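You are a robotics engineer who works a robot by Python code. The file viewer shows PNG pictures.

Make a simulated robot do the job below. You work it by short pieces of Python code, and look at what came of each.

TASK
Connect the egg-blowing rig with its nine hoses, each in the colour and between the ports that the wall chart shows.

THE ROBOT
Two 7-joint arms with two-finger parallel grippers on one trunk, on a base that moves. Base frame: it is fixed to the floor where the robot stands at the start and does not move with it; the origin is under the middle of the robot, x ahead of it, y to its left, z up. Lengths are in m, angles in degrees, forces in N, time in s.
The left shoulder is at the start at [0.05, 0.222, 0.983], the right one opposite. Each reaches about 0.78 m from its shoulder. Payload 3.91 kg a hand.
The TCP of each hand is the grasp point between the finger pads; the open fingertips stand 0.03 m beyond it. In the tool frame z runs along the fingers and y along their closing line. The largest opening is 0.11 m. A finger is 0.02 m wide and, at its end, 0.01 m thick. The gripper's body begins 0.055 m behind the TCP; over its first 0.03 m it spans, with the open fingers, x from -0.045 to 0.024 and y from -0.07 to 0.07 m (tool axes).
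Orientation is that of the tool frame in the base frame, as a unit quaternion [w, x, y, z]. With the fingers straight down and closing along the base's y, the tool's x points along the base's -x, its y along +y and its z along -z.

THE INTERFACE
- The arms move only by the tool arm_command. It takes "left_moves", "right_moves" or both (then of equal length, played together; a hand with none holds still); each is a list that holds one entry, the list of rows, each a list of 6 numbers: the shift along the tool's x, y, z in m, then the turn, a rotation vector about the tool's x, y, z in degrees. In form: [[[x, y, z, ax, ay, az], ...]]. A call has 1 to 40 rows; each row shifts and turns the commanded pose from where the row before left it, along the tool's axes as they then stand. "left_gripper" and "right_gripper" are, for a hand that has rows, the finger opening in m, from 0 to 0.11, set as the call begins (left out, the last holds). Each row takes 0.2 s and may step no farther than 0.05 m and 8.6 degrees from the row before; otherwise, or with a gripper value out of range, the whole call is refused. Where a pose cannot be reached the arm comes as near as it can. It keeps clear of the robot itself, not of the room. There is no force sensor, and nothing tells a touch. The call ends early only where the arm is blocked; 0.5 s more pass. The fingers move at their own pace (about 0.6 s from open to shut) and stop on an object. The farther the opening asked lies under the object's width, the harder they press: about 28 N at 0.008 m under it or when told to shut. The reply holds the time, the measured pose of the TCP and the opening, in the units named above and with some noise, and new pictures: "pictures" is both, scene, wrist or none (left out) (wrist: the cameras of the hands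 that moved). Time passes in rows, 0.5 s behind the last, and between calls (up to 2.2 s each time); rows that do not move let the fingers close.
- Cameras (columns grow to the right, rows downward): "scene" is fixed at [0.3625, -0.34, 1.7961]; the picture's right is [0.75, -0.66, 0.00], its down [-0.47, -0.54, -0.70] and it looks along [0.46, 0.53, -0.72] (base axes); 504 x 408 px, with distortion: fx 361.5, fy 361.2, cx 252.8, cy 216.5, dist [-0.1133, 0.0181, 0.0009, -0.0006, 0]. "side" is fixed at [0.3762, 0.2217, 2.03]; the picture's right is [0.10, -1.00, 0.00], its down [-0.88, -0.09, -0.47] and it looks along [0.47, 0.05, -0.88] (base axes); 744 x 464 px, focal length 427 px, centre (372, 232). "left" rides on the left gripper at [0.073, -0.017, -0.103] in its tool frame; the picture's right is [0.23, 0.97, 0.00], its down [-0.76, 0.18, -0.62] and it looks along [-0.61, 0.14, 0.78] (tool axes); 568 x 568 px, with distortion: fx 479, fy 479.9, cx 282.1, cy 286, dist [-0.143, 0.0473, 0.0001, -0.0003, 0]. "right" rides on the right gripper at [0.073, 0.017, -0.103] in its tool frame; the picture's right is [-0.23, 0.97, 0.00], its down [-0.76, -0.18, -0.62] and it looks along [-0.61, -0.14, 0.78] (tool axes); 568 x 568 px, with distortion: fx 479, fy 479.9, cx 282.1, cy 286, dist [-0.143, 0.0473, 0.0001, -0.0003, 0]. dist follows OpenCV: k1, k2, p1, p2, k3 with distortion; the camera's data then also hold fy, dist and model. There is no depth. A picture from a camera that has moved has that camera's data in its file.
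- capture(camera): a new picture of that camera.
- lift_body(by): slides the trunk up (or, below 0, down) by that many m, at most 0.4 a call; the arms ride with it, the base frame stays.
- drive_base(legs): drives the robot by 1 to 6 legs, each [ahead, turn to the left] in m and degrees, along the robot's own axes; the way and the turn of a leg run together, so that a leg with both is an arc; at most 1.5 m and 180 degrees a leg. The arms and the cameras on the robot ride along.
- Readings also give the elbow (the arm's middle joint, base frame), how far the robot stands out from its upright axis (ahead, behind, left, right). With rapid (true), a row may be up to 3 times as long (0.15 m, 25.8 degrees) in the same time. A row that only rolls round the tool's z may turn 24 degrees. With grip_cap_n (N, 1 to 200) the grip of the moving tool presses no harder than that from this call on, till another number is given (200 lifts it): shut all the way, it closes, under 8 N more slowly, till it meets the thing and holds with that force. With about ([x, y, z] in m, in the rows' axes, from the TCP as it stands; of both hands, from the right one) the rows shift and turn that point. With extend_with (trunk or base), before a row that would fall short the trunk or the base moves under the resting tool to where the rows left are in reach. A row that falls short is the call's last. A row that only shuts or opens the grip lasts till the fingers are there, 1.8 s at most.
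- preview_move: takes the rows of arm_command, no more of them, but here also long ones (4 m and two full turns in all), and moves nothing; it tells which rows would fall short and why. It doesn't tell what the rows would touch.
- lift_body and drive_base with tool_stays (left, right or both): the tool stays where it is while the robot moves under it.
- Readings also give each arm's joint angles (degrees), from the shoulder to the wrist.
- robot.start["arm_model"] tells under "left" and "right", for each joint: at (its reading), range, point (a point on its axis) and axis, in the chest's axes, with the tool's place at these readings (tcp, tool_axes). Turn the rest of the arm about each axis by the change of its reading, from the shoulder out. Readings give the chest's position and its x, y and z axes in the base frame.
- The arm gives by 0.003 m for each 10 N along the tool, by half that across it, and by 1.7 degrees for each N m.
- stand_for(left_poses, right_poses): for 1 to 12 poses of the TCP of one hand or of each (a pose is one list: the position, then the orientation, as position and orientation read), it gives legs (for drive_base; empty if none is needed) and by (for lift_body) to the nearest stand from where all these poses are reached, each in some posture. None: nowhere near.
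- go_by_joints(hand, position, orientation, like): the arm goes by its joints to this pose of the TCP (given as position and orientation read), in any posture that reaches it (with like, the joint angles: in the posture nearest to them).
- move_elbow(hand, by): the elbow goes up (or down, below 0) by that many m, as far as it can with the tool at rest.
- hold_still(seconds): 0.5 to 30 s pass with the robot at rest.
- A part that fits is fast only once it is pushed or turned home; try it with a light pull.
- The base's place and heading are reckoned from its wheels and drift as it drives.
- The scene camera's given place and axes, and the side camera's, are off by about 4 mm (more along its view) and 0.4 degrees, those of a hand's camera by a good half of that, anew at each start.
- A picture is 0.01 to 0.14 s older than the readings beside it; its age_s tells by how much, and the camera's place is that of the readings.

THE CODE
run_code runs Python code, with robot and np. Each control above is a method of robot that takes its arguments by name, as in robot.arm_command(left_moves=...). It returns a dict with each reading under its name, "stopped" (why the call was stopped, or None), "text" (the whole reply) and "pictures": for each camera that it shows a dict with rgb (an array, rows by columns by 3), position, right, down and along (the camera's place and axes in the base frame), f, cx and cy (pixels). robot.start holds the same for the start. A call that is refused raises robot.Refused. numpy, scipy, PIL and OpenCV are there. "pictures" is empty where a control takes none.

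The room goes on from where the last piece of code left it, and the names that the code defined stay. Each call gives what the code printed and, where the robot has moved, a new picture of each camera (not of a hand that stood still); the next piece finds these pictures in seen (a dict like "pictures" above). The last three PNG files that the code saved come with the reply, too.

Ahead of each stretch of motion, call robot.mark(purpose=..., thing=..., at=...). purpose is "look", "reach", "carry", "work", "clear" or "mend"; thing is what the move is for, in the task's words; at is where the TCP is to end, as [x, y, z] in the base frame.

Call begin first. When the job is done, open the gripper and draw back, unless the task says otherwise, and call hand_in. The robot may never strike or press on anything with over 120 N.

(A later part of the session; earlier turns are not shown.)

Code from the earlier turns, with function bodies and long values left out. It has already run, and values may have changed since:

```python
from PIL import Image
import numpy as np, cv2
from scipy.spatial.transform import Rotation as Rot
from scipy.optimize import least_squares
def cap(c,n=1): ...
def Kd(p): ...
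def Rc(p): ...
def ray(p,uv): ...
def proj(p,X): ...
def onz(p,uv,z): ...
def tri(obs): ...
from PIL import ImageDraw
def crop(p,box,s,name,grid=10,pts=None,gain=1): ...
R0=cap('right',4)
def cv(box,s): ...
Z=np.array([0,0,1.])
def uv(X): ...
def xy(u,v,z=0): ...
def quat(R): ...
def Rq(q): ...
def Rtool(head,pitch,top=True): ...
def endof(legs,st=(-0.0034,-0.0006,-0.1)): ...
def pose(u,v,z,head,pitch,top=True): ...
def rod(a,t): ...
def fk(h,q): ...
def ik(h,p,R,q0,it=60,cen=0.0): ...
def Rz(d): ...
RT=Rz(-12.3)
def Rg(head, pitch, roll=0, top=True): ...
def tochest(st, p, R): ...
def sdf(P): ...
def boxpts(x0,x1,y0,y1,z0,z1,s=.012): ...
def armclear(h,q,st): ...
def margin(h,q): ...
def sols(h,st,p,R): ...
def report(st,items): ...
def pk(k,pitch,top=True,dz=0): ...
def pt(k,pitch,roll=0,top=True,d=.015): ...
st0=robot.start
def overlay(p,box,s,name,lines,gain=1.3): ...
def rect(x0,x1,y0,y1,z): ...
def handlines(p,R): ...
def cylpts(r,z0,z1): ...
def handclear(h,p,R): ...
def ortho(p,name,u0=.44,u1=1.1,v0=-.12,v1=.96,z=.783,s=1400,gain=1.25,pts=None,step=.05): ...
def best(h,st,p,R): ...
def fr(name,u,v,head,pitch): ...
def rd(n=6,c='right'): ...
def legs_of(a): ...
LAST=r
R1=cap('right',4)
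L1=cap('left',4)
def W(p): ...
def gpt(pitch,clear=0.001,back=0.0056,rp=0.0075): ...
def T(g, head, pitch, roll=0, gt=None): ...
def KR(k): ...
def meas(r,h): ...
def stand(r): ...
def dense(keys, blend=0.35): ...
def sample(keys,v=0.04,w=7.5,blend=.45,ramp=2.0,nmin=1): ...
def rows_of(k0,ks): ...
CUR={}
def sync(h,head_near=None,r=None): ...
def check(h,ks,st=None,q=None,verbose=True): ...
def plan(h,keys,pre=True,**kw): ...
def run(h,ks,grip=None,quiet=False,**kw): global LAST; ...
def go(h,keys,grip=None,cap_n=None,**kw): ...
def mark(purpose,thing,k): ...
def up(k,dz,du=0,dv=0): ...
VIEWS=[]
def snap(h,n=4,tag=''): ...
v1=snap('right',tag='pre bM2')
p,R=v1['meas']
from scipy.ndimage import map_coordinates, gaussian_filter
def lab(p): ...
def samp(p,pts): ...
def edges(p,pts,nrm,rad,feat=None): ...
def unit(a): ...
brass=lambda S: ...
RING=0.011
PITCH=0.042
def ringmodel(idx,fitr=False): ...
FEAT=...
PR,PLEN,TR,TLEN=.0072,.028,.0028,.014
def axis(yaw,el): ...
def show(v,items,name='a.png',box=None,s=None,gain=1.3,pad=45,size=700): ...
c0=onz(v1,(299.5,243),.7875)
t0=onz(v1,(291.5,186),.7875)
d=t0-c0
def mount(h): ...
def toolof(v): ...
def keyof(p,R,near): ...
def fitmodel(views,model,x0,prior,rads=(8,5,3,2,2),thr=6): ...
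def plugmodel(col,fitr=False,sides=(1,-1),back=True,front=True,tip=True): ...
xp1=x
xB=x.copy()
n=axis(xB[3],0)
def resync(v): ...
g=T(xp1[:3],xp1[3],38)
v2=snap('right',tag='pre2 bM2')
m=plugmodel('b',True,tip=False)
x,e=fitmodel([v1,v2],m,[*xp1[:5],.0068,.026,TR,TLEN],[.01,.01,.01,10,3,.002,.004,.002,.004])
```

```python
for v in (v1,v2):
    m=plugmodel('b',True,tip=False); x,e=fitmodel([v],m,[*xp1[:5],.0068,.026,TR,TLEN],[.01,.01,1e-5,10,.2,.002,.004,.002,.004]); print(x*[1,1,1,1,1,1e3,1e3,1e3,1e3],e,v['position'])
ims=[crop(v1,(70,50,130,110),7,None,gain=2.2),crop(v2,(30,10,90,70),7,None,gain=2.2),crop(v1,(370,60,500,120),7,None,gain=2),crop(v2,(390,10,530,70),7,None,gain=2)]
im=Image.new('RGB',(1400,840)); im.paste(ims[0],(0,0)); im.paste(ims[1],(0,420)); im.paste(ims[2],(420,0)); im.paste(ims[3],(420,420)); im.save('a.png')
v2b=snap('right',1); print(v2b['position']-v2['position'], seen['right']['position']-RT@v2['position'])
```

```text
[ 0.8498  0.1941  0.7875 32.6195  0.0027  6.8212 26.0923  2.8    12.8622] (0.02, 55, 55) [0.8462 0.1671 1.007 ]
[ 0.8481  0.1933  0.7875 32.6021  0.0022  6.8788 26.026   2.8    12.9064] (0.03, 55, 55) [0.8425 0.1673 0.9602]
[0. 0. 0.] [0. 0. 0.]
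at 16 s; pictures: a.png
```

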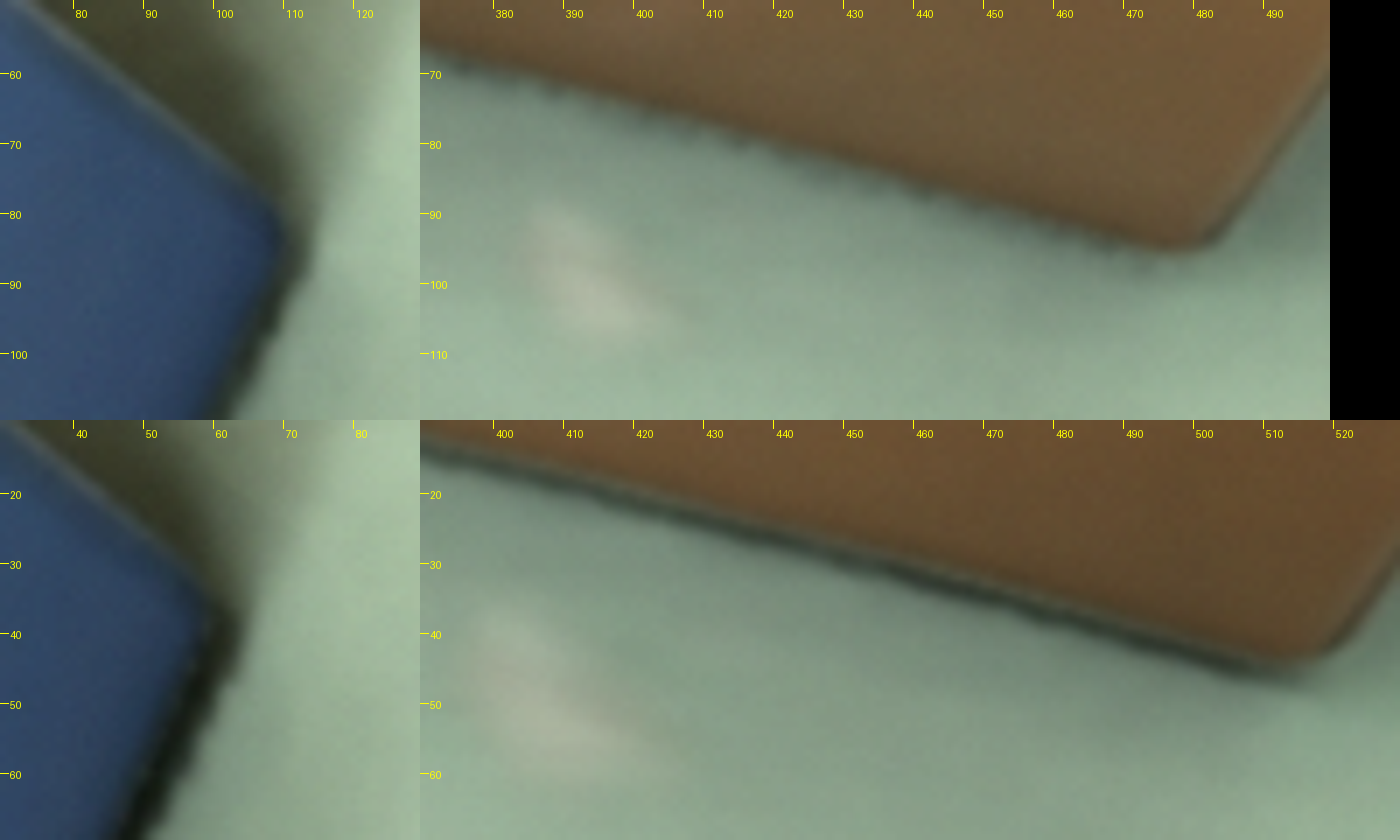

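```python
def toolview(v,h=None,mt=None):
    t,Rm=mt or mount(h or v['h']); q=dict(v); q['position']=t; q['right'],q['down'],q['along']=Rm.T; return q
def fc(w): return np.array([[x,s*w/2,.03] for s in(-1,1) for x in(.01,-.01)])
ims=[]
for v,h,w in ((R1,'right',.11),(v1,'right',.034),(L1,'left',.11)):
    tv=toolview(v,h); P=proj(tv,fc(w)); print(P.ravel())
    for j in (0,2):
        c=P[j:j+2].mean(0).astype(int); ims.append(crop(v,(c[0]-35,c[1]-45,c[0]+35,c[1]+45),6,None,pts=P,gain=2.2))
im=Image.new('RGB',(1260,1080))
for i,a in enumerate(ims): im.paste(a,((i//2)*420,(i%2)*540))
im.save('a.png')
```

```text
[110.2752 217.5928 134.7888 265.9706 456.0236 144.3458 457.3501 202.761 ]
[221.242  192.3112 239.1963 244.7834 329.73   169.2269 340.2396 224.9446]
[108.0286 144.2801 106.7198 202.7226 453.803  217.6235 429.3269 265.9782]
at 16 s; pictures: a.png
```

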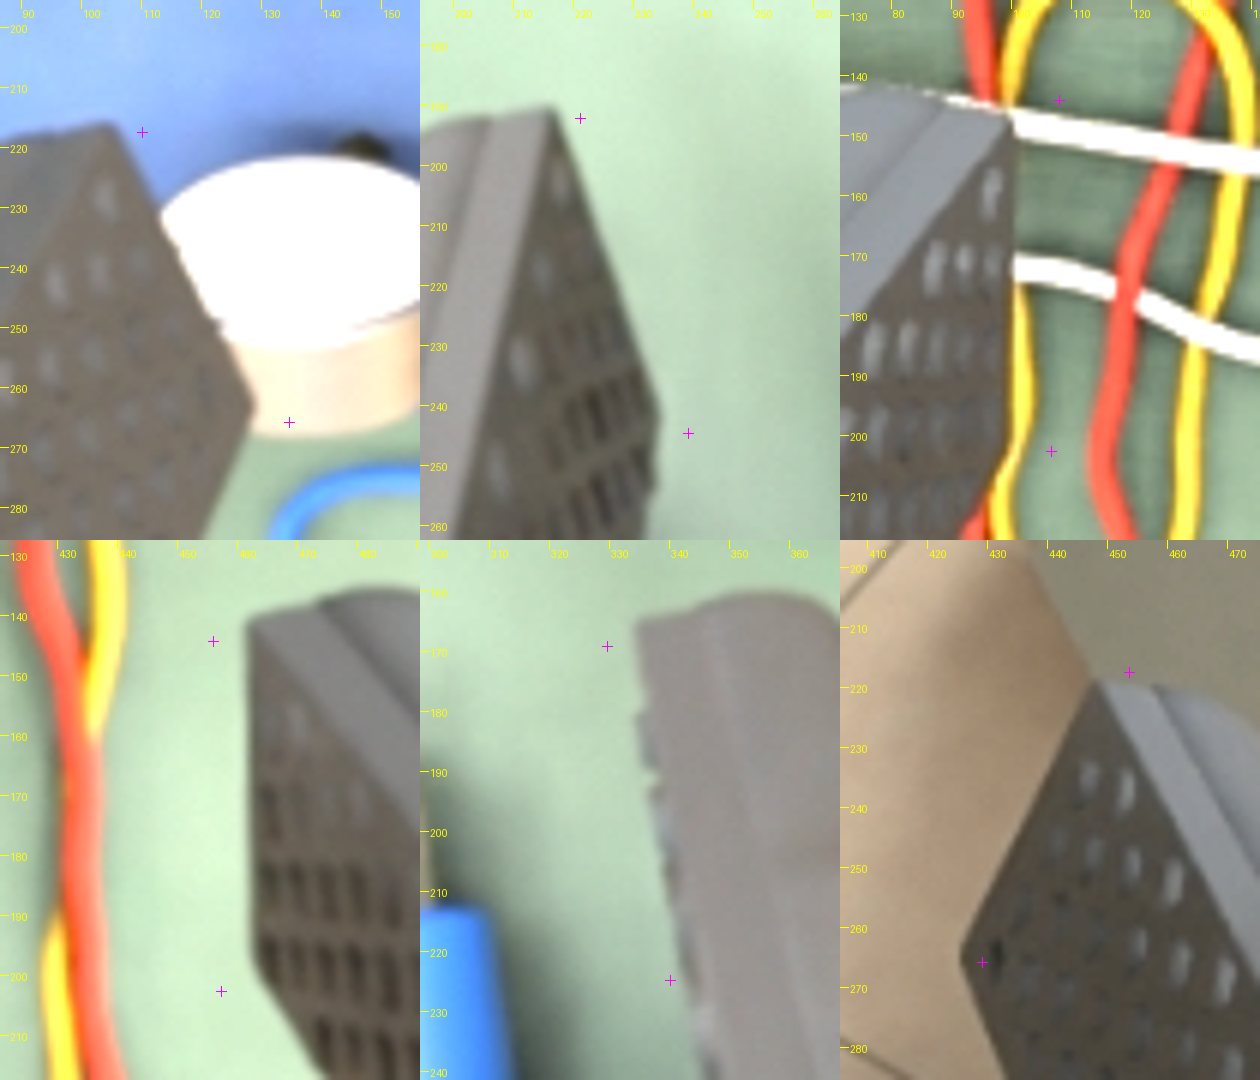

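```python
def calib(h,obs):
    t0,Rm=mount(h)
    def res(x):
        r=[]
        for v,w,pts in obs:
            P=fc(w+2*x[3]); P[:,0]*=x[4]; tv=toolview(v,mt=(t0+x[:3],Rm)); q=proj(tv,P)
            r+=[(q[i]-p) for i,p in enumerate(pts) if p is not None]
        return np.r_[np.concatenate(r),x[:3]/.004,(x[3]-PADB)/(1e-3 if h=='right' else 1e-5),(x[4]-.97)/.05]
    s=least_squares(res,[0,0,0,.0013,1.]); print(h,s.x,np.round(s.fun,1)); return (t0+s.x[:3],Rm),s.x
PADB=.0013; MT={}
MT['right'],cx=calib('right',[(R1,.11,[(105.3,215.8),(129,263),(461.5,140.8),(462.8,198)]),(v1,.0342,[(216.3,190),(234.5,241.5),(334,165),None])]); PADB=cx[3]
MT['left'],_=calib('left',[(L1,.11,[(100.3,146.5),(99.8,203.5),(448.5,218.5),(425.5,264.5)])])
def snap(h,n=3,tag='',gain=0.0):
    p=cap(h,n); q=dict(p); q['h']=h
    for k in ('position','right','down','along'): q[k]=RT.T@p[k]
    k1=keyof(*toolof(q),CUR[h]); k2=keyof(*meas(LAST,h),CUR[h]); e=(k1+k2)/2-CUR[h]; q['err']=e
    CUR[h]=CUR[h]+gain*e
    t,Rm=MT[h]; R=KR(CUR[h]); q['position']=CUR[h][:3]+R@t; q['right'],q['down'],q['along']=(R@Rm).T
    q['cmd']=CUR[h].copy(); q['tag']=tag; q['w']=LAST[h+'_gripper_width']; VIEWS.append(q); return q
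v2=snap('right',gain=.65,tag='pre2 bM2'); print(v2['err'])
PR,PLEN,TLEN=.00686,.026,.0135
m=plugmodel('b',tip=False); x,e=fitmodel([v2],m,[.849,.194,.787,32.6,0],[.01,.01,.01,10,.3]); print(x,e)
g=T(x[:3],x[3],38); print(g,'corner',g[:3]+KR(g)@[-.01,0,.03])
go('right',[g],v=.015)
v3=snap('right',tag='at bM2'); print(v3['err'])
x3,e=fitmodel([v3],m,x,[.01,.01,.01,10,.3]); print(x3,e)
show(v3,[a[0] for a in m(x3,v3)],'a.png',pad=80,gain=1.6)
```

```text
right [-0.0018 -0.0003  0.0009  0.0011  0.9658] [-0.2  0.1  0.4  0.2  0.  -0.6 -0.3 -0.4  0.2  0.4 -0.2  0.2  0.1  0.2 -0.4 -0.1  0.2 -0.2 -0.1]
left [ 0.0017  0.0016 -0.0019  0.0011  0.9782] [ 0.2 -0.5  0.  -1.3 -0.   0.7 -0.3  1.3  0.4  0.4 -0.5 -0.   0.2]
[ 0.0014 -0.0008 -0.0017 -0.0263 -0.0479 -0.0992]
[ 0.847   0.1933  0.7867 32.5546  0.0066] (0.02, 52, 52)
[ 0.8334  0.1846  0.81   32.5546 38.      0.    ] corner [0.8423 0.1903 0.7802]
t=17.2 err mm [ 0.1 -1.9  1.2] deg [ 0.34  0.09 -0.04] w=0.0307 q=[86.1, 75.3, -116.8, 93.5, -102.6, 21.9, 13.8] zc=1.1217 stop=None
[ 0.0004 -0.0024  0.0013 -0.0212  0.1092  0.288 ]
[ 0.8464  0.1938  0.784  32.6456  0.0658] (0.24, 52, 52)
at 17 s; pictures: scene, right, side, a.png
```

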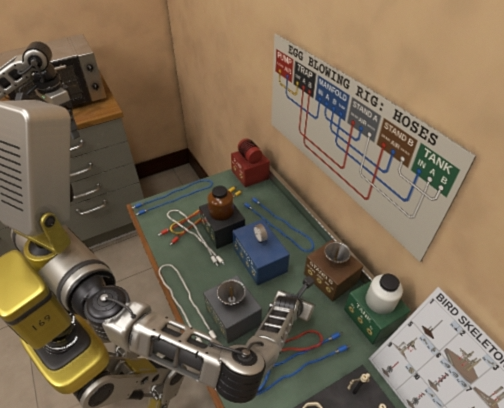

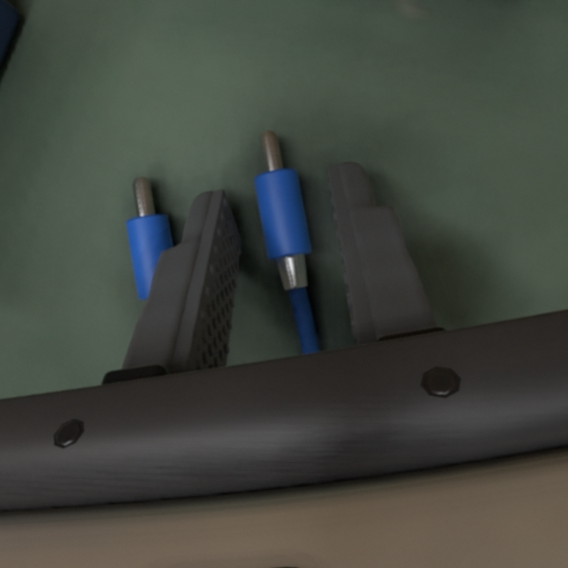

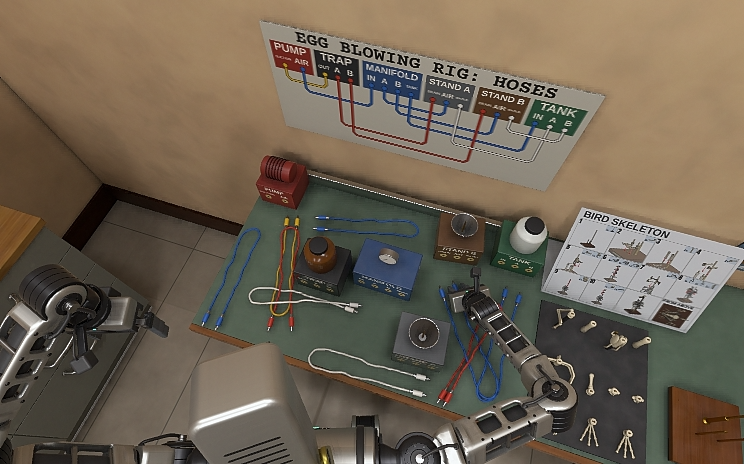

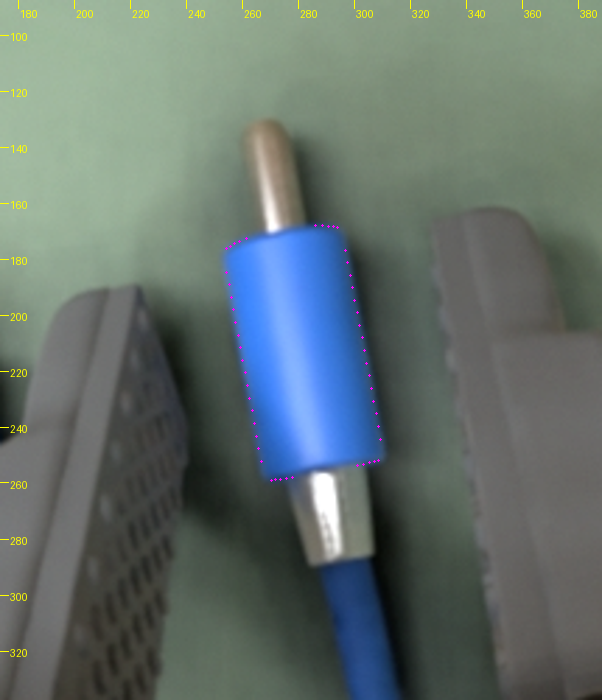

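```python
mm=plugmodel('b',True,tip=False)
for v in (v2,v3):
    x,e=fitmodel([v],mm,[*x3[:5],PR,PLEN,TR,TLEN],[.01,.01,.01,10,.3,.002,1e-6,.002,.004]); print(x*[1,1,1,1,1,1e3,1e3,1e3,1e3],e)
print(LAST['text'])
q=LAST['right_joint angles']; P,R,_,_=fk('right',q); s_=stand(LAST); print(Rz(s_[2])@P+[s_[0],s_[1],s_[3]],CUR['right'])
crop(v3,(180,150,380,300),6,'a.png',gain=3)
```

```text
[ 0.847   0.1933  0.7866 32.5749  0.0673  6.8747 26.      2.8    12.8647] (0.02, 55, 55)
[ 0.8465  0.194   0.7828 32.6164  0.0847  6.9964 26.      2.8    14.8835] (0.03, 55, 55)
time: 17.2
left_position: [0.5472, 0.6786, 1.2763]
left_orientation: [0.001, -0.061, 0.998, 0.0]
left_gripper_width: 0.11
left_joint angles: [1.5, 132.4, 40.7, 97.1, -36.6, 114.5, -144.6]
left_elbow: [0.3157, 0.79, 1.3347]
right_position: [0.8533, 0.001, 0.8112]
right_orientation: [-0.06, 0.931, 0.165, 0.321]
right_gripper_width: 0.0307
right_joint angles: [86.1, 75.3, -116.8, 93.5, -102.6, 21.9, 13.8]
right_elbow: [0.5136, -0.1306, 1.1062]
right joints allow a turn about the tool's z of: [160.0, -190.0]
trunk travel left (down, up): [-0.364, 0.119]
robot x, y, heading: [0.3091, 0.3513, 6.8]
stands out: [0.527, 0.293, 0.508, 0.565]
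chest position: [0.3109, 0.3524, 1.1217]
chest axes: [[0.9926, 0.1216, 0.0], [-0.1216, 0.9926, 0.0001], [0.0, -0.0001, 1.0]]
[0.8341 0.183  0.8101] [ 0.8334  0.1846  0.81   32.5546 38.      0.    ]
at 17 s; pictures: a.png
```

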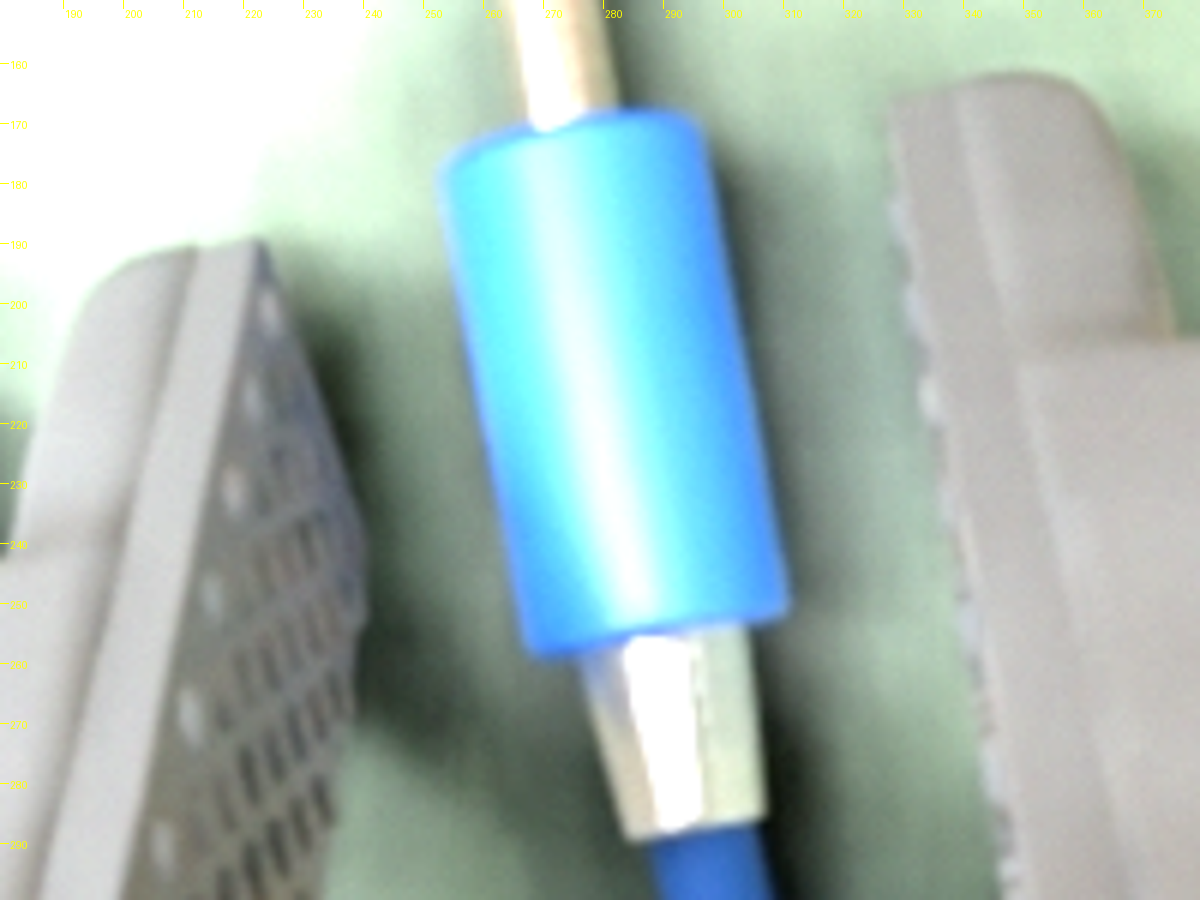

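```python
run('right',[up(CUR['right'],-.0015)])
v4=snap('right',tag='at bM2 b'); print(v4['err'])
x4,e=fitmodel([v4],mm,[*x3[:5],PR,PLEN,TR,TLEN],[.01,.01,.01,10,.3,.002,1e-6,.002,.004]); print(x4*[1,1,1,1,1,1e3,1e3,1e3,1e3],e)
```

```text
t=17.9 err mm [-0.1 -1.   2. ] deg [ 0.34  0.09 -0.04] w=0.0307 q=[85.9, 75.1, -116.7, 93.4, -103.1, 21.8, 14.3] zc=1.1218 stop=None
[ 0.0007 -0.0002  0.0021 -0.049   0.0756  0.3327]
[ 0.8471  0.1934  0.7829 32.7618  0.0763  6.9983 26.      2.8    13.2068] (0.04, 54, 55)
at 18 s; pictures: scene, side
```

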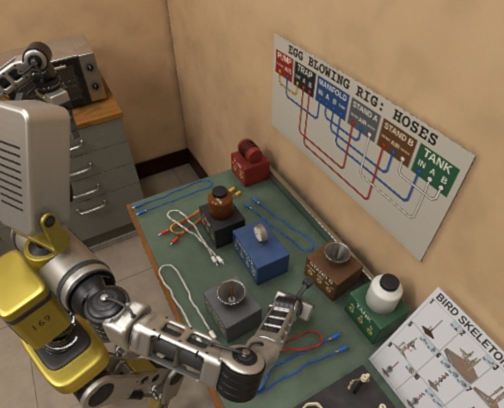

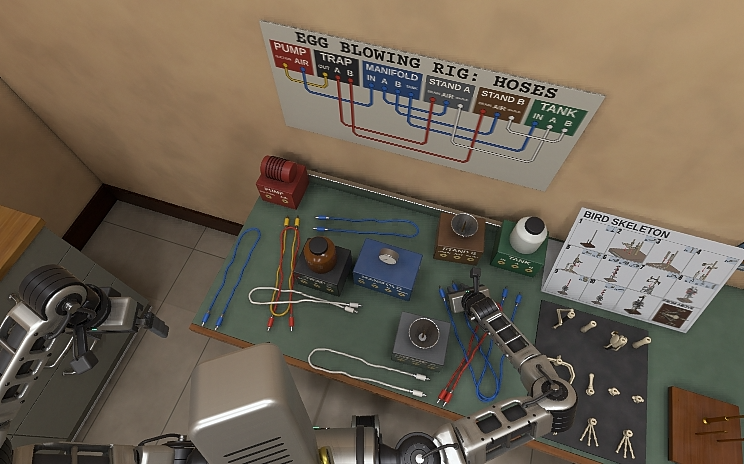

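```python
PR=.00695
run('right',[up(CUR['right'],-.0022)])
v5=snap('right',tag='at bM2 c'); x5,e=fitmodel([v5],mm,[*x4[:5],PR,PLEN,TR,TLEN],[.01,.01,.01,10,.3,.002,1e-6,.002,.004]); print(x5*[1,1,1,1,1,1e3,1e3,1e3,1e3],e,v5['err'])
run('right',[CUR['right']],grip=0.0)
v6=snap('right',tag='held bM2'); print(v6['err'])
x6,e=fitmodel([v6],mm,[*x5[:5],PR,PLEN,TR,TLEN],[.01,.01,.01,10,3,.002,1e-6,.002,.004]); print(x6*[1,1,1,1,1,1e3,1e3,1e3,1e3],e)
show(v6,[a[0] for a in mm(x6,v6)],'a.png',pad=60,gain=1.8)
```

```text
t=18.4 err mm [-0.  -1.1  4.1] deg [ 0.39 -0.05 -0.03] w=0.0302 q=[85.8, 75.1, -116.7, 93.3, -103.0, 21.6, 14.2] zc=1.1225 stop=None
[ 0.847   0.1933  0.7808 32.7441  0.0888  7.     26.      2.8    14.912 ] (0.04, 55, 55) [ 0.0001 -0.0003  0.0044 -0.0365  0.2222  0.2846]
t=18.9 err mm [ 0.7 -1.9  3. ] deg [-0.04  0.05 -0.04] w=0.0127 q=[85.9, 75.0, -116.6, 93.3, -103.5, 22.1, 14.5] zc=1.1224 stop=None
[ 0.0007 -0.0018  0.004  -0.0593 -0.048  -0.0039]
[ 0.8464  0.1942  0.7823 32.656   0.4715  6.0094 26.      2.8    12.8569] (0.44, 39, 55)
at 19 s; pictures: scene, right, side, a.png
```

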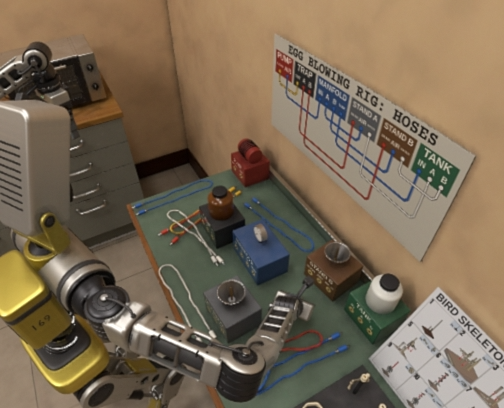

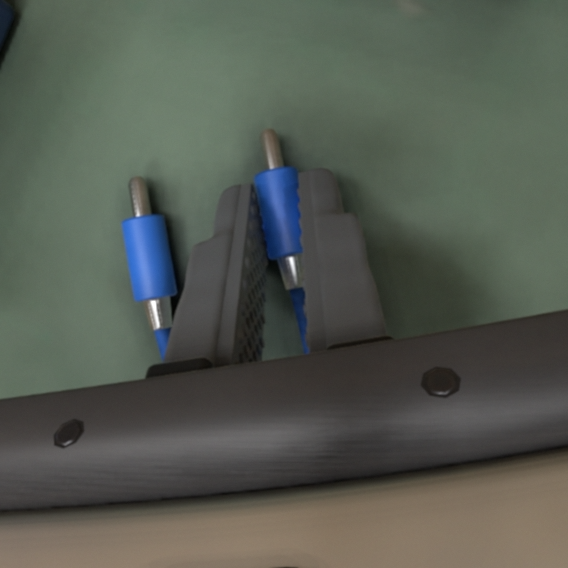

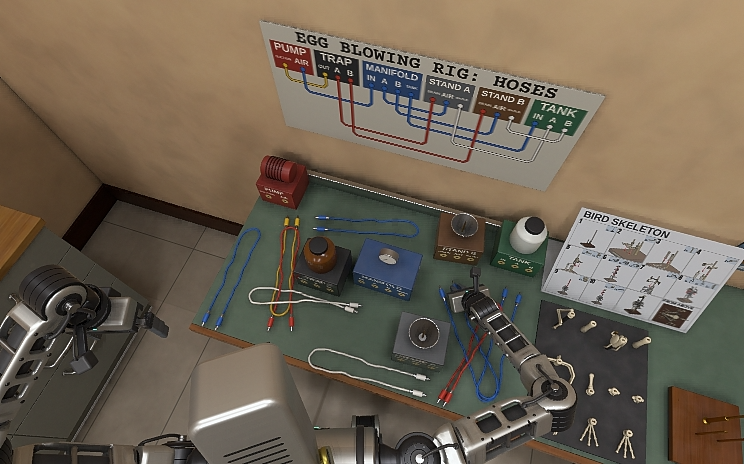

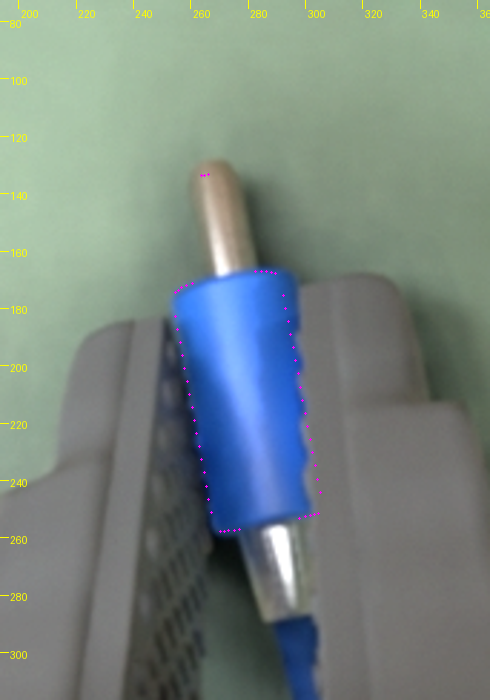

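```python
HELD={}
def intool(h,x,k=None):
    k=CUR[h] if k is None else k; R=KR(k); return R.T@(x[:3]-k[:3]),R.T@axis(x[3],x[4])
def inworld(h,k=None):
    k=CUR[h] if k is None else k; R=KR(k); c,a=HELD[h]; a=R@a; return np.r_[k[:3]+R@c,np.degrees(np.arctan2(a[1],a[0])),np.degrees(np.arcsin(a[2]))]
def heldmodel(h,col):
    sd=1 if h=='right' else -1
    def m(x,v):
        c=x[:3];a=axis(x[3],x[4]); r,L=PR,PLEN
        e=v['position']-c; ax=e@a; e=e-a*ax; D=np.linalg.norm(e); e/=D; s=np.cross(e,a); out=[]
        rad=lambda t:np.outer(np.cos(t),e)+np.outer(np.sin(t),s)
        d=rad(np.array([sd*np.arccos(r/D)])); P=c+np.outer(np.linspace(-.42,.45,16)*L,a)+d*r; out.append((P,P+d*.0005,FEAT[col]))
        t=np.r_[np.linspace(-1.1,-.55,5),np.linspace(.55,1.1,5)]
        P=c+a*L/2+rad(t if ax<L/2 else np.pi+t)*r; out.append((P,P+a*.0005,FEAT[col]))
        t=sd*np.linspace(.75,1.15,6); P=c-a*L/2+rad(t if ax>-L/2 else np.pi-t)*r; out.append((P,P-a*.0005,FEAT[col]))
        return out
    return m
def fitheld(h,col,v,x0,pz=.0005,rads=(4,3,2,2)):
    m=heldmodel(h,col); x,e=fitmodel([v],m,x0,[.003,.003,pz,4,.3],rads=rads); return x,e,m
xh,e,m=fitheld('right','b',v6,x5[:5],.0003); print(xh,e); HELD['right']=intool('right',xh); print(HELD)
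show(v6,[a[0] for a in m(xh,v6)],'b.png',pad=50,gain=1.8,size=500)
def kport(h,P,yaw,stand_off,roll=0):
    c,a=HELD[h]; n=axis(yaw,0)
    s=least_squares(lambda q:Rg(q[0],q[1],roll)@a-n,[yaw,35.]); R=Rg(*s.x,roll)
    return np.r_[np.array(P)-n*(stand_off+TLEN+PLEN/2)-R@c,s.x,roll]
PT={'B_air':(np.array([.9345,.2135,.8225]),7.2)}
k=kport('right',*PT['B_air'],.018); print(k)
mark('carry','blue hose to STAND B AIR',kport('right',*PT['B_air'],-TLEN))
ks=plan('right',[up(CUR['right'],.035),k],pre=False,v=.02,w=5)
run('right',ks)
v7=snap('right',tag='B_air 18'); print(v7['err'])
mr=ringmodel([0,-1,1],True); xr,e=fitmodel([v7],mr,[*PT['B_air'][0],7.2,.0106,PITCH],[.01,.01,.01,10,.002,1e-6],rads=(14,8,4,2,2)); print(xr,e)
xh,e,m=fitheld('right','b',v7,inworld('right'),.0003); print(xh,e,inworld('right'))
show(v7,[a[0] for a in mr(xr,v7)+m(xh,v7)],'a.png',size=1000,gain=1.5)
```

```text
[ 0.8469  0.1936  0.7809 33.0214  0.0463] (0.23, 32, 32)
{'right': (array([-0.0028, -0.0003,  0.03  ]), array([ 0.7885, -0.0081,  0.615 ]))}
[ 0.8743  0.2057  0.8479  6.7332 37.9537  0.    ]
rows 9 hand (np.float64(0.034), 'A:body', 0) arm 0.057 margin 34 bad [] q [  74.   68.  -93.   94. -130.   47.   57.]
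t=21.0 err mm [ 1.3 -1.4  2.1] deg [-0.01 -0.04 -0.02] w=0.0127 q=[90.1, 66.8, -113.0, 94.0, -127.7, 42.3, 61.9] zc=1.1188 stop=None
[ 0.0012 -0.0015  0.0021  0.0721  0.037   0.0185]
[0.9328 0.2134 0.8219 7.3157 0.0106 0.042 ] (0.06, 120, 120)
[0.8902 0.2078 0.8225 6.8507 0.0044] (0.03, 32, 32) [ 0.8904  0.2079  0.8225  7.2    -0.    ]
at 22 s; pictures: scene, right, side, b.png, a.png
```

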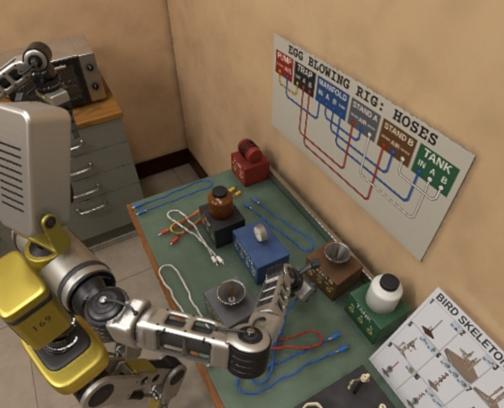

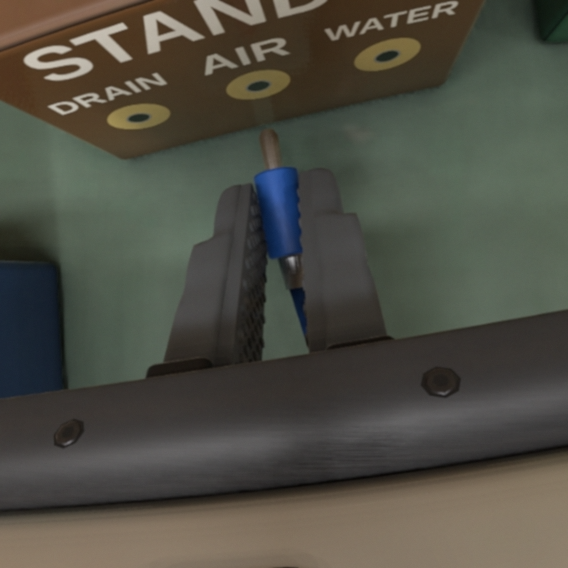

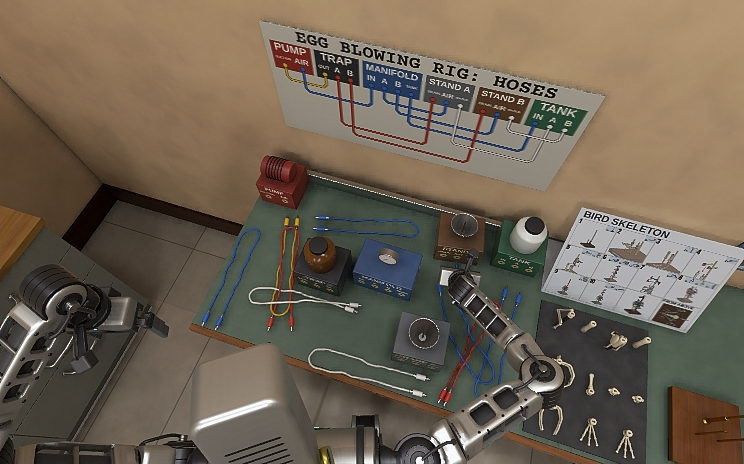

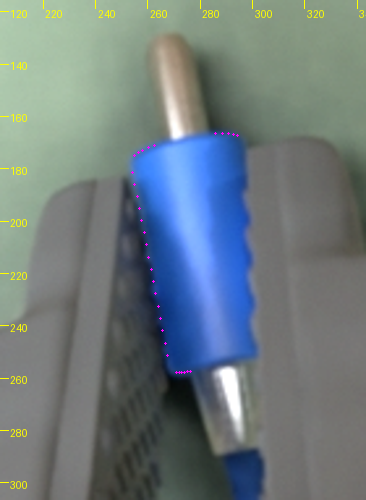

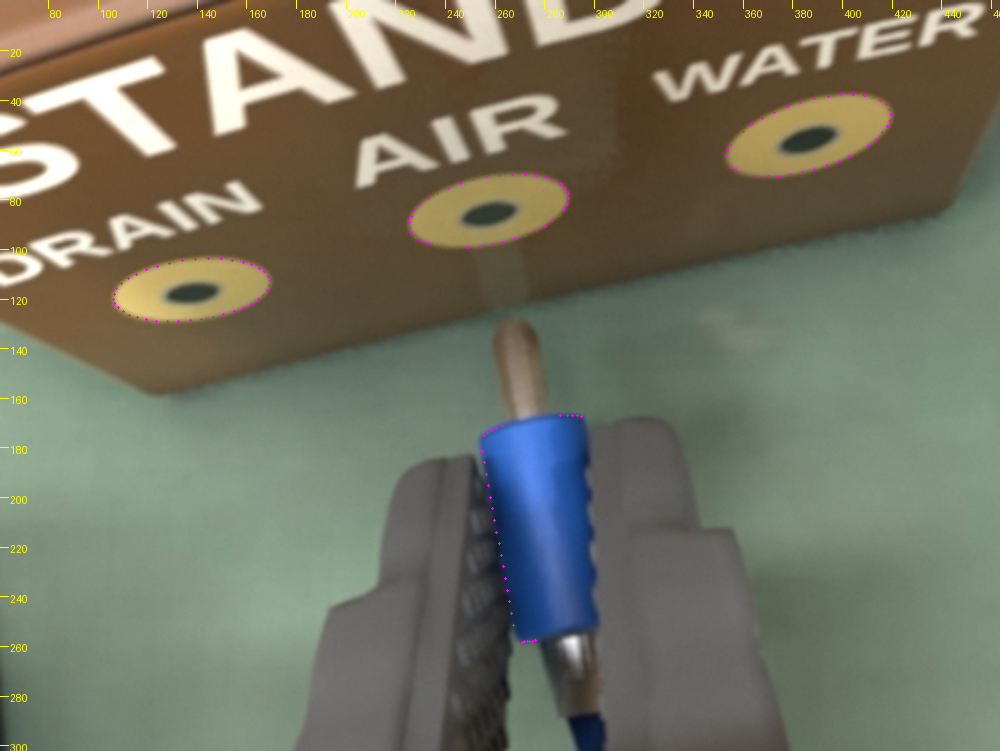

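```python
HELD['right']=intool('right',xh)
PT['B_air']=(xr[:3].copy(),xr[3]); RING=.0106
def rel(xh,P,yaw):
    n=axis(yaw,0); tip=xh[:3]+axis(xh[3],xh[4])*(PLEN/2+TLEN); d=tip-P; return np.round(np.array([d@n,d@np.cross(Z,n),d[2]])*1000,2)
go('right',[kport('right',*PT['B_air'],.002)],v=.01)
v8=snap('right',tag='B_air 2'); print(v8['err'])
mr=ringmodel([0,-1,1]); xr,e=fitmodel([v8],mr,[*PT['B_air'][0],PT['B_air'][1]],[.01,.01,.01,10],rads=(6,4,2,2)); print(xr,e)
xh,e,m=fitheld('right','b',v8,inworld('right'),.0003); print(xh,e,'tip rel',rel(xh,xr[:3],xr[3]))
show(v8,[a[0] for a in mr(xr,v8)[:1]+m(xh,v8)],'a.png',size=800,gain=1.5)
```

```text
t=22.6 err mm [ 1.7 -1.3 -0.4] deg [ 0.06 -0.04 -0.34] w=0.0127 q=[89.5, 64.4, -112.6, 89.7, -125.2, 40.9, 59.5] zc=1.1188 stop=None
[ 0.0023 -0.0014 -0.0001 -0.375   0.0552  0.1119]
[0.9322 0.2141 0.8235 7.7365] (0.09, 116, 120)
[ 0.9045  0.2098  0.8219  7.4125 -0.0011] (0.04, 32, 32) tip rel [-1.44 -0.62 -1.57]
at 23 s; pictures: scene, right, side, a.png
```

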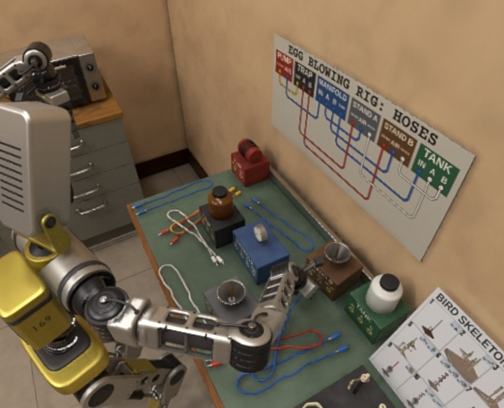

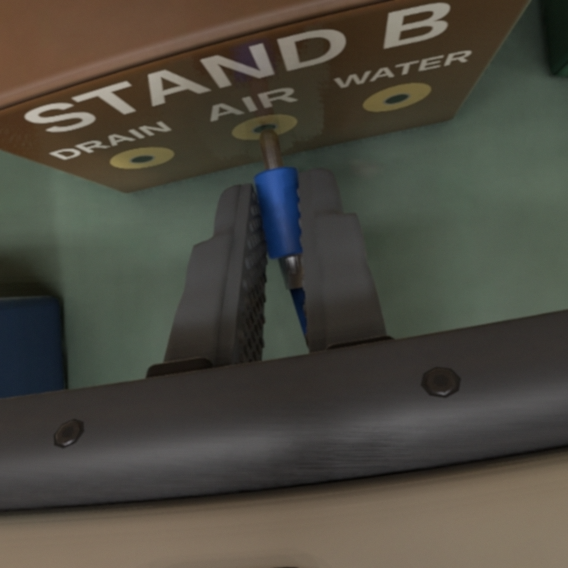

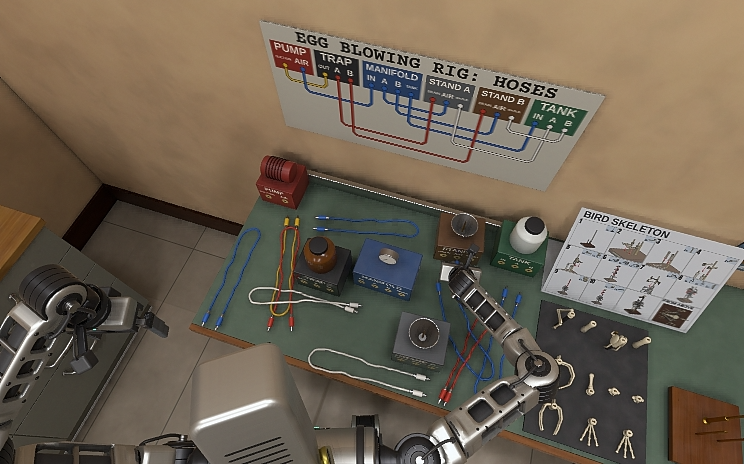

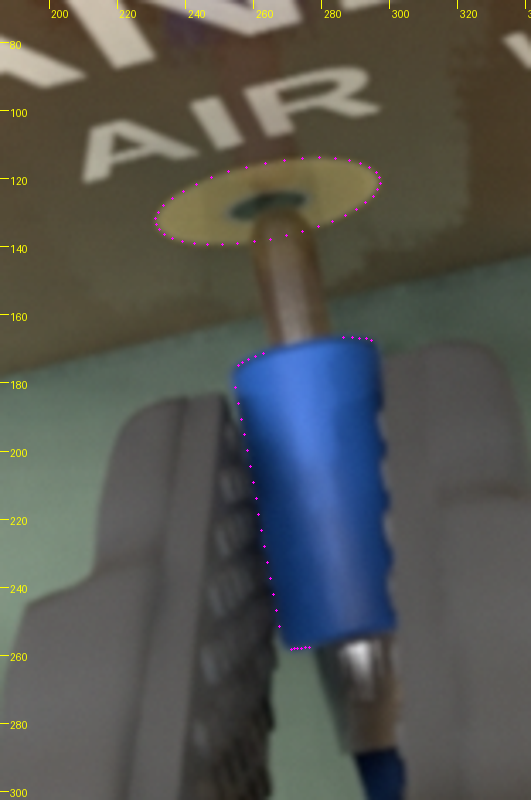

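```python
HELD['right']=intool('right',xh); P,yw=xr[:3].copy(),xr[3]-.3
mark('work','blue hose into STAND B AIR',kport('right',P,yw,-TLEN))
Pz=P-[0,0,.0004]
run('right',[kport('right',Pz,yw,.0012),kport('right',Pz,yw,-.001),kport('right',Pz,yw,-.0035),kport('right',Pz,yw,-.006)])
def lookport(h,col,P,yw,idx,tag='',pic='a.png',rads=(6,4,2,2),size=600):
    v=snap(h,tag=tag); mr=ringmodel(idx); xr,e=fitmodel([v],mr,[*P,yw],[.01,.01,.01,5],rads=rads)
    x0=inworld(h); xh,e2,m=fitheld(h,col,v,x0,.0003)
    print('port',xr,e,'plug moved',np.round((xh-x0)*[1e3,1e3,1e3,1,1],1),e2,'tip rel',rel(xh,xr[:3],xr[3]),'yaw rel %.1f'%(xh[3]-xr[3]),'err',np.round(v['err'][:3]*1000,1))
    if pic: show(v,[a[0] for a in mr(xr,v)[:1]+m(xh,v)],pic,size=size,gain=1.5,pad=35)
    return xr,xh
xr,xh=lookport('right','b',P,yw,[0,-1,1])
```

```text
t=23.9 err mm [-3.4 -2.1  0.5] deg [-0.1   0.45 -0.5 ] w=0.0127 q=[89.6, 63.6, -112.3, 88.7, -123.6, 41.5, 58.3] zc=1.1189 stop=None
port [0.9323 0.2137 0.8263 7.6799] (0.22, 8, 120) plug moved [ 0.  -0.  -0.  -0.2  0. ] (0.04, 32, 32) tip rel [ 5.94  0.23 -3.2 ] yaw rel -0.4 err [-3.8 -2.1  1.3]
at 24 s; pictures: scene, side, a.png
```

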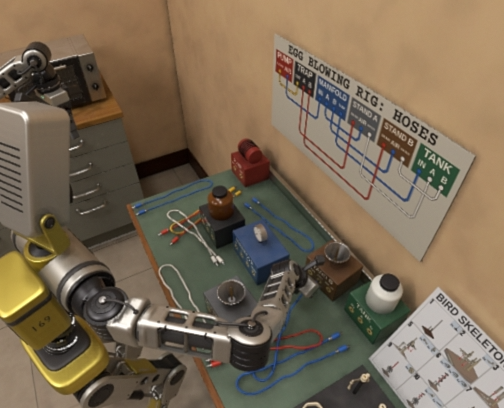

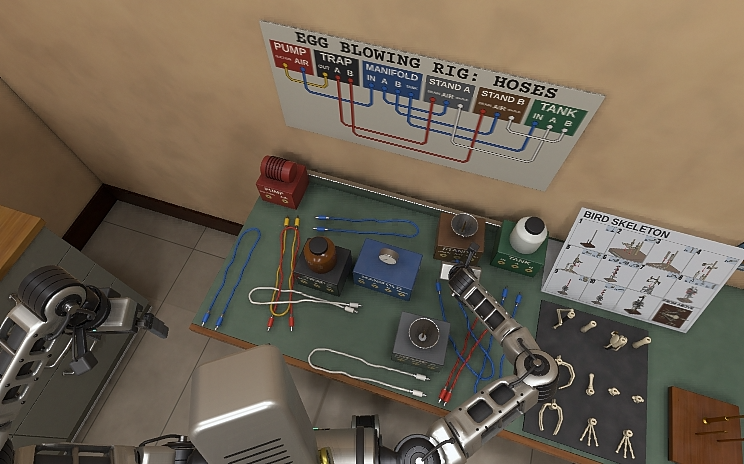

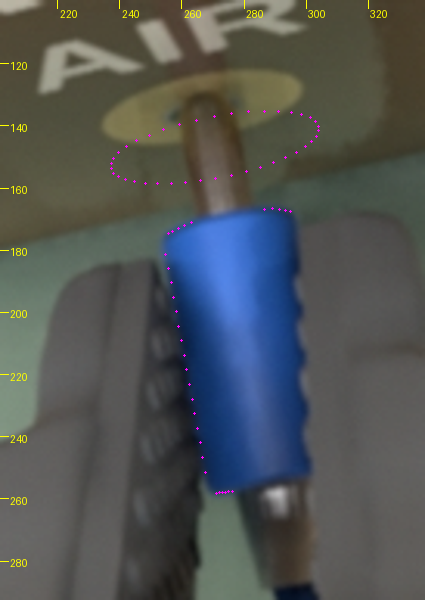

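```python
def ringscore(v,x,idx):
    M0=ringmodel(idx)(x,v); P=np.vstack([m[0] for m in M0]); a=proj(v,P); n=unit(proj(v,np.vstack([m[1] for m in M0]))-a)
    ok=(a.min(1)>3)&(a.max(1)<564)
    return (np.clip(brass(samp(v,a-n*2))-brass(samp(v,a+n*2)),0,40)*ok).mean()
def findport(v,P,yw,idx,span=.012,step=.001):
    n=axis(yw,0);s=np.cross(Z,n); g=np.arange(-span,span+1e-6,step)
    b=max(((ringscore(v,np.r_[P+n*a+s*c,yw],idx),a,c) for a in g for c in g))
    return fitmodel([v],ringmodel(idx),[*(P+n*b[1]+s*b[2]),yw],[.01,.01,.01,5],rads=(5,3,2,2))
def lookport(h,col,P,yw,idx,tag='',pic='a.png',span=.008,size=600,v=None):
    v=v or snap(h,tag=tag); xr,e=findport(v,np.array(P),yw,idx,span)
    x0=inworld(h); xh,e2,m=fitheld(h,col,v,x0,.0003)
    print('port',xr,e,'plug moved',np.round((xh-x0)*[1e3,1e3,1e3,1,1],1),e2,'tip rel',rel(xh,xr[:3],xr[3]),'yaw rel %.1f'%(xh[3]-xr[3]),'err',np.round(v['err'][:3]*1000,1))
    if pic: show(v,[a[0] for a in ringmodel(idx)(xr,v)[:1]+m(xh,v)],pic,size=size,gain=1.5,pad=35)
    return xr,xh
v9=VIEWS[-1]; xr,xh=lookport('right','b',P,yw,[0,-1,1],v=v9,pic=None)
ims=[crop(v,(225,105,310,175),8,None,gain=2.2) for v in (v8,v9)]
im=Image.new('RGB',(1360,560)); im.paste(ims[0],(0,0)); im.paste(ims[1],(680,0)); im.save('a.png')
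```

```text
port [0.9377 0.2153 0.8223 7.8643] (0.2, 112, 120) plug moved [ 0.  -0.  -0.  -0.2  0. ] (0.04, 32, 32) tip rel [ 0.32 -0.57  0.74] yaw rel -0.6 err [-3.8 -2.1  1.3]
at 24 s; pictures: a.png
```

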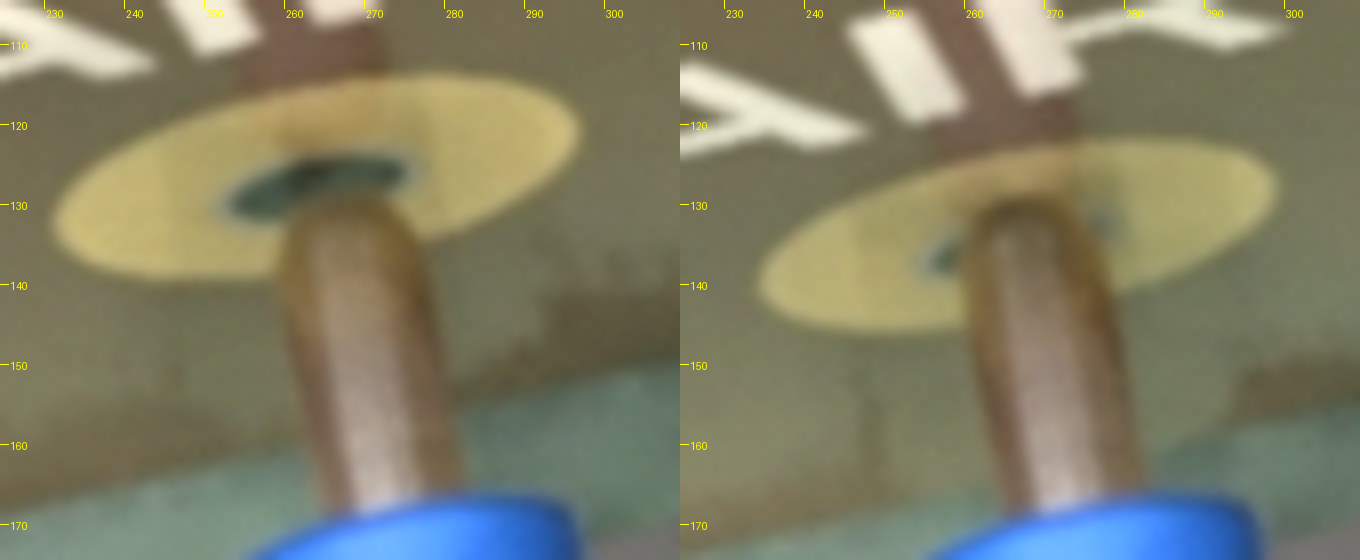

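```python
sc_=25.45/26; PLEN=.02545; PR=.00695*sc_; TLEN=.0137
t,_=MT['right']; c,a=HELD['right']; HELD['right']=(t+(c-t)*sc_,a); print(HELD)
mark('mend','blue hose into STAND B AIR',kport('right',P,yw,-TLEN))
k=kport('right',P,yw,.002); k0=k.copy(); k0[2]=CUR['right'][2]
run('right',[k0,k])
xr,xh=lookport('right','b',P,yw,[0,-1,1])
```

```text
{'right': (array([-0.0014,  0.0001,  0.0272]), array([ 0.7885, -0.0037,  0.615 ]))}
t=24.8 err mm [ 1.2 -0.1  0.3] deg [ 0.06 -0.04 -0.36] w=0.0127 q=[88.9, 64.1, -112.1, 89.7, -125.7, 41.0, 60.0] zc=1.1192 stop=None
port [0.9321 0.213  0.8232 7.7149] (0.14, 116, 120) plug moved [-0.  -0.   0.  -0.1 -0. ] (0.03, 32, 32) tip rel [-1.82  0.92  0.24] yaw rel -0.4 err [ 1.6 -0.4  0.4]
at 25 s; pictures: scene, right, side, a.png
```

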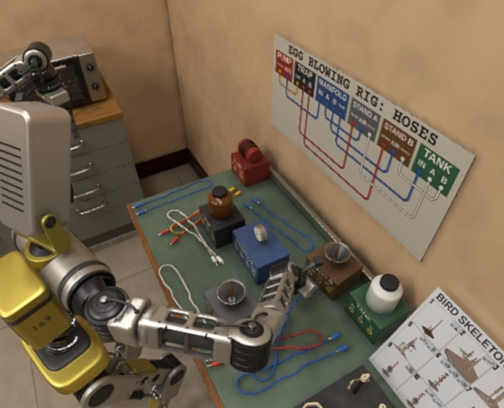

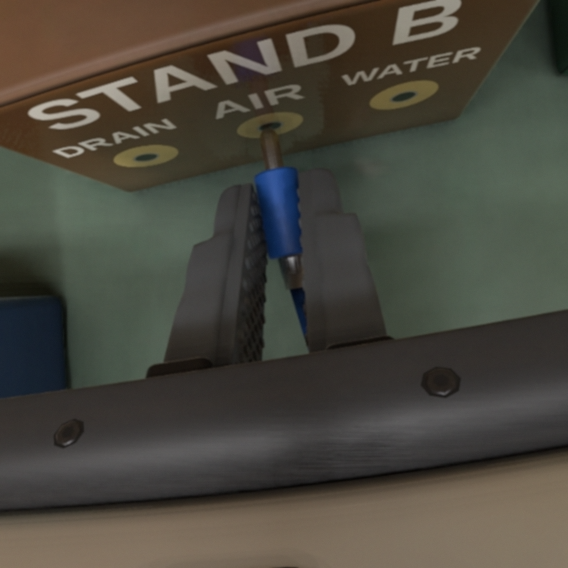

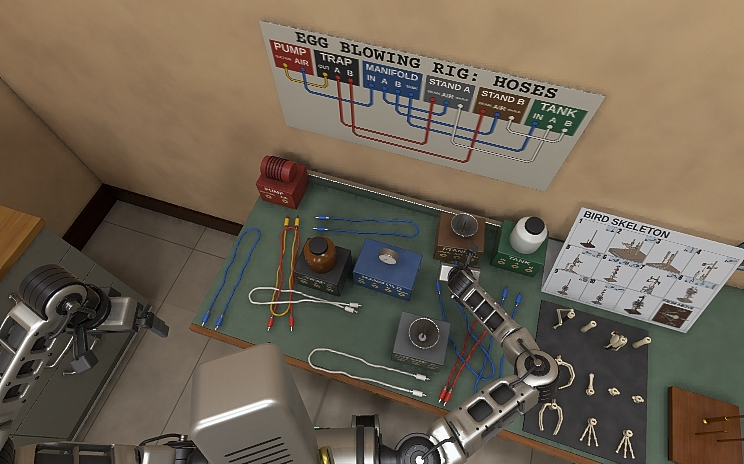

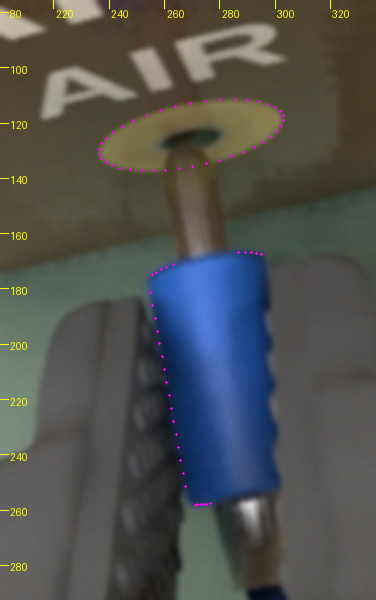

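```python
P,yw=xr[:3].copy(),xr[3]-.3; Pz=P+np.cross(Z,axis(yw,0))*.0003
mark('work','blue hose into STAND B AIR',kport('right',P,yw,-TLEN))
run('right',[kport('right',Pz,yw,d) for d in(.0005,-.002,-.0045)])
xr,xh=lookport('right','b',P,yw,[0,-1,1],pic=None)
crop(VIEWS[-1],(225,105,310,175),7,'a.png',gain=2.2)
```

```text
t=25.9 err mm [ 0.3 -1.5  1.4] deg [ 0.07  0.11 -0.08] w=0.0127 q=[88.9, 63.5, -112.0, 88.0, -124.0, 40.3, 58.0] zc=1.1192 stop=None
port [0.9336 0.2136 0.8228 7.5517] (0.1, 115, 120) plug moved [ 0. -0.  0. -0. -0.] (0.05, 32, 32) tip rel [ 2.93 -0.09  0.48] yaw rel -0.2 err [ 0.3 -2.   1.9]
at 26 s; pictures: scene, right, side, a.png
```

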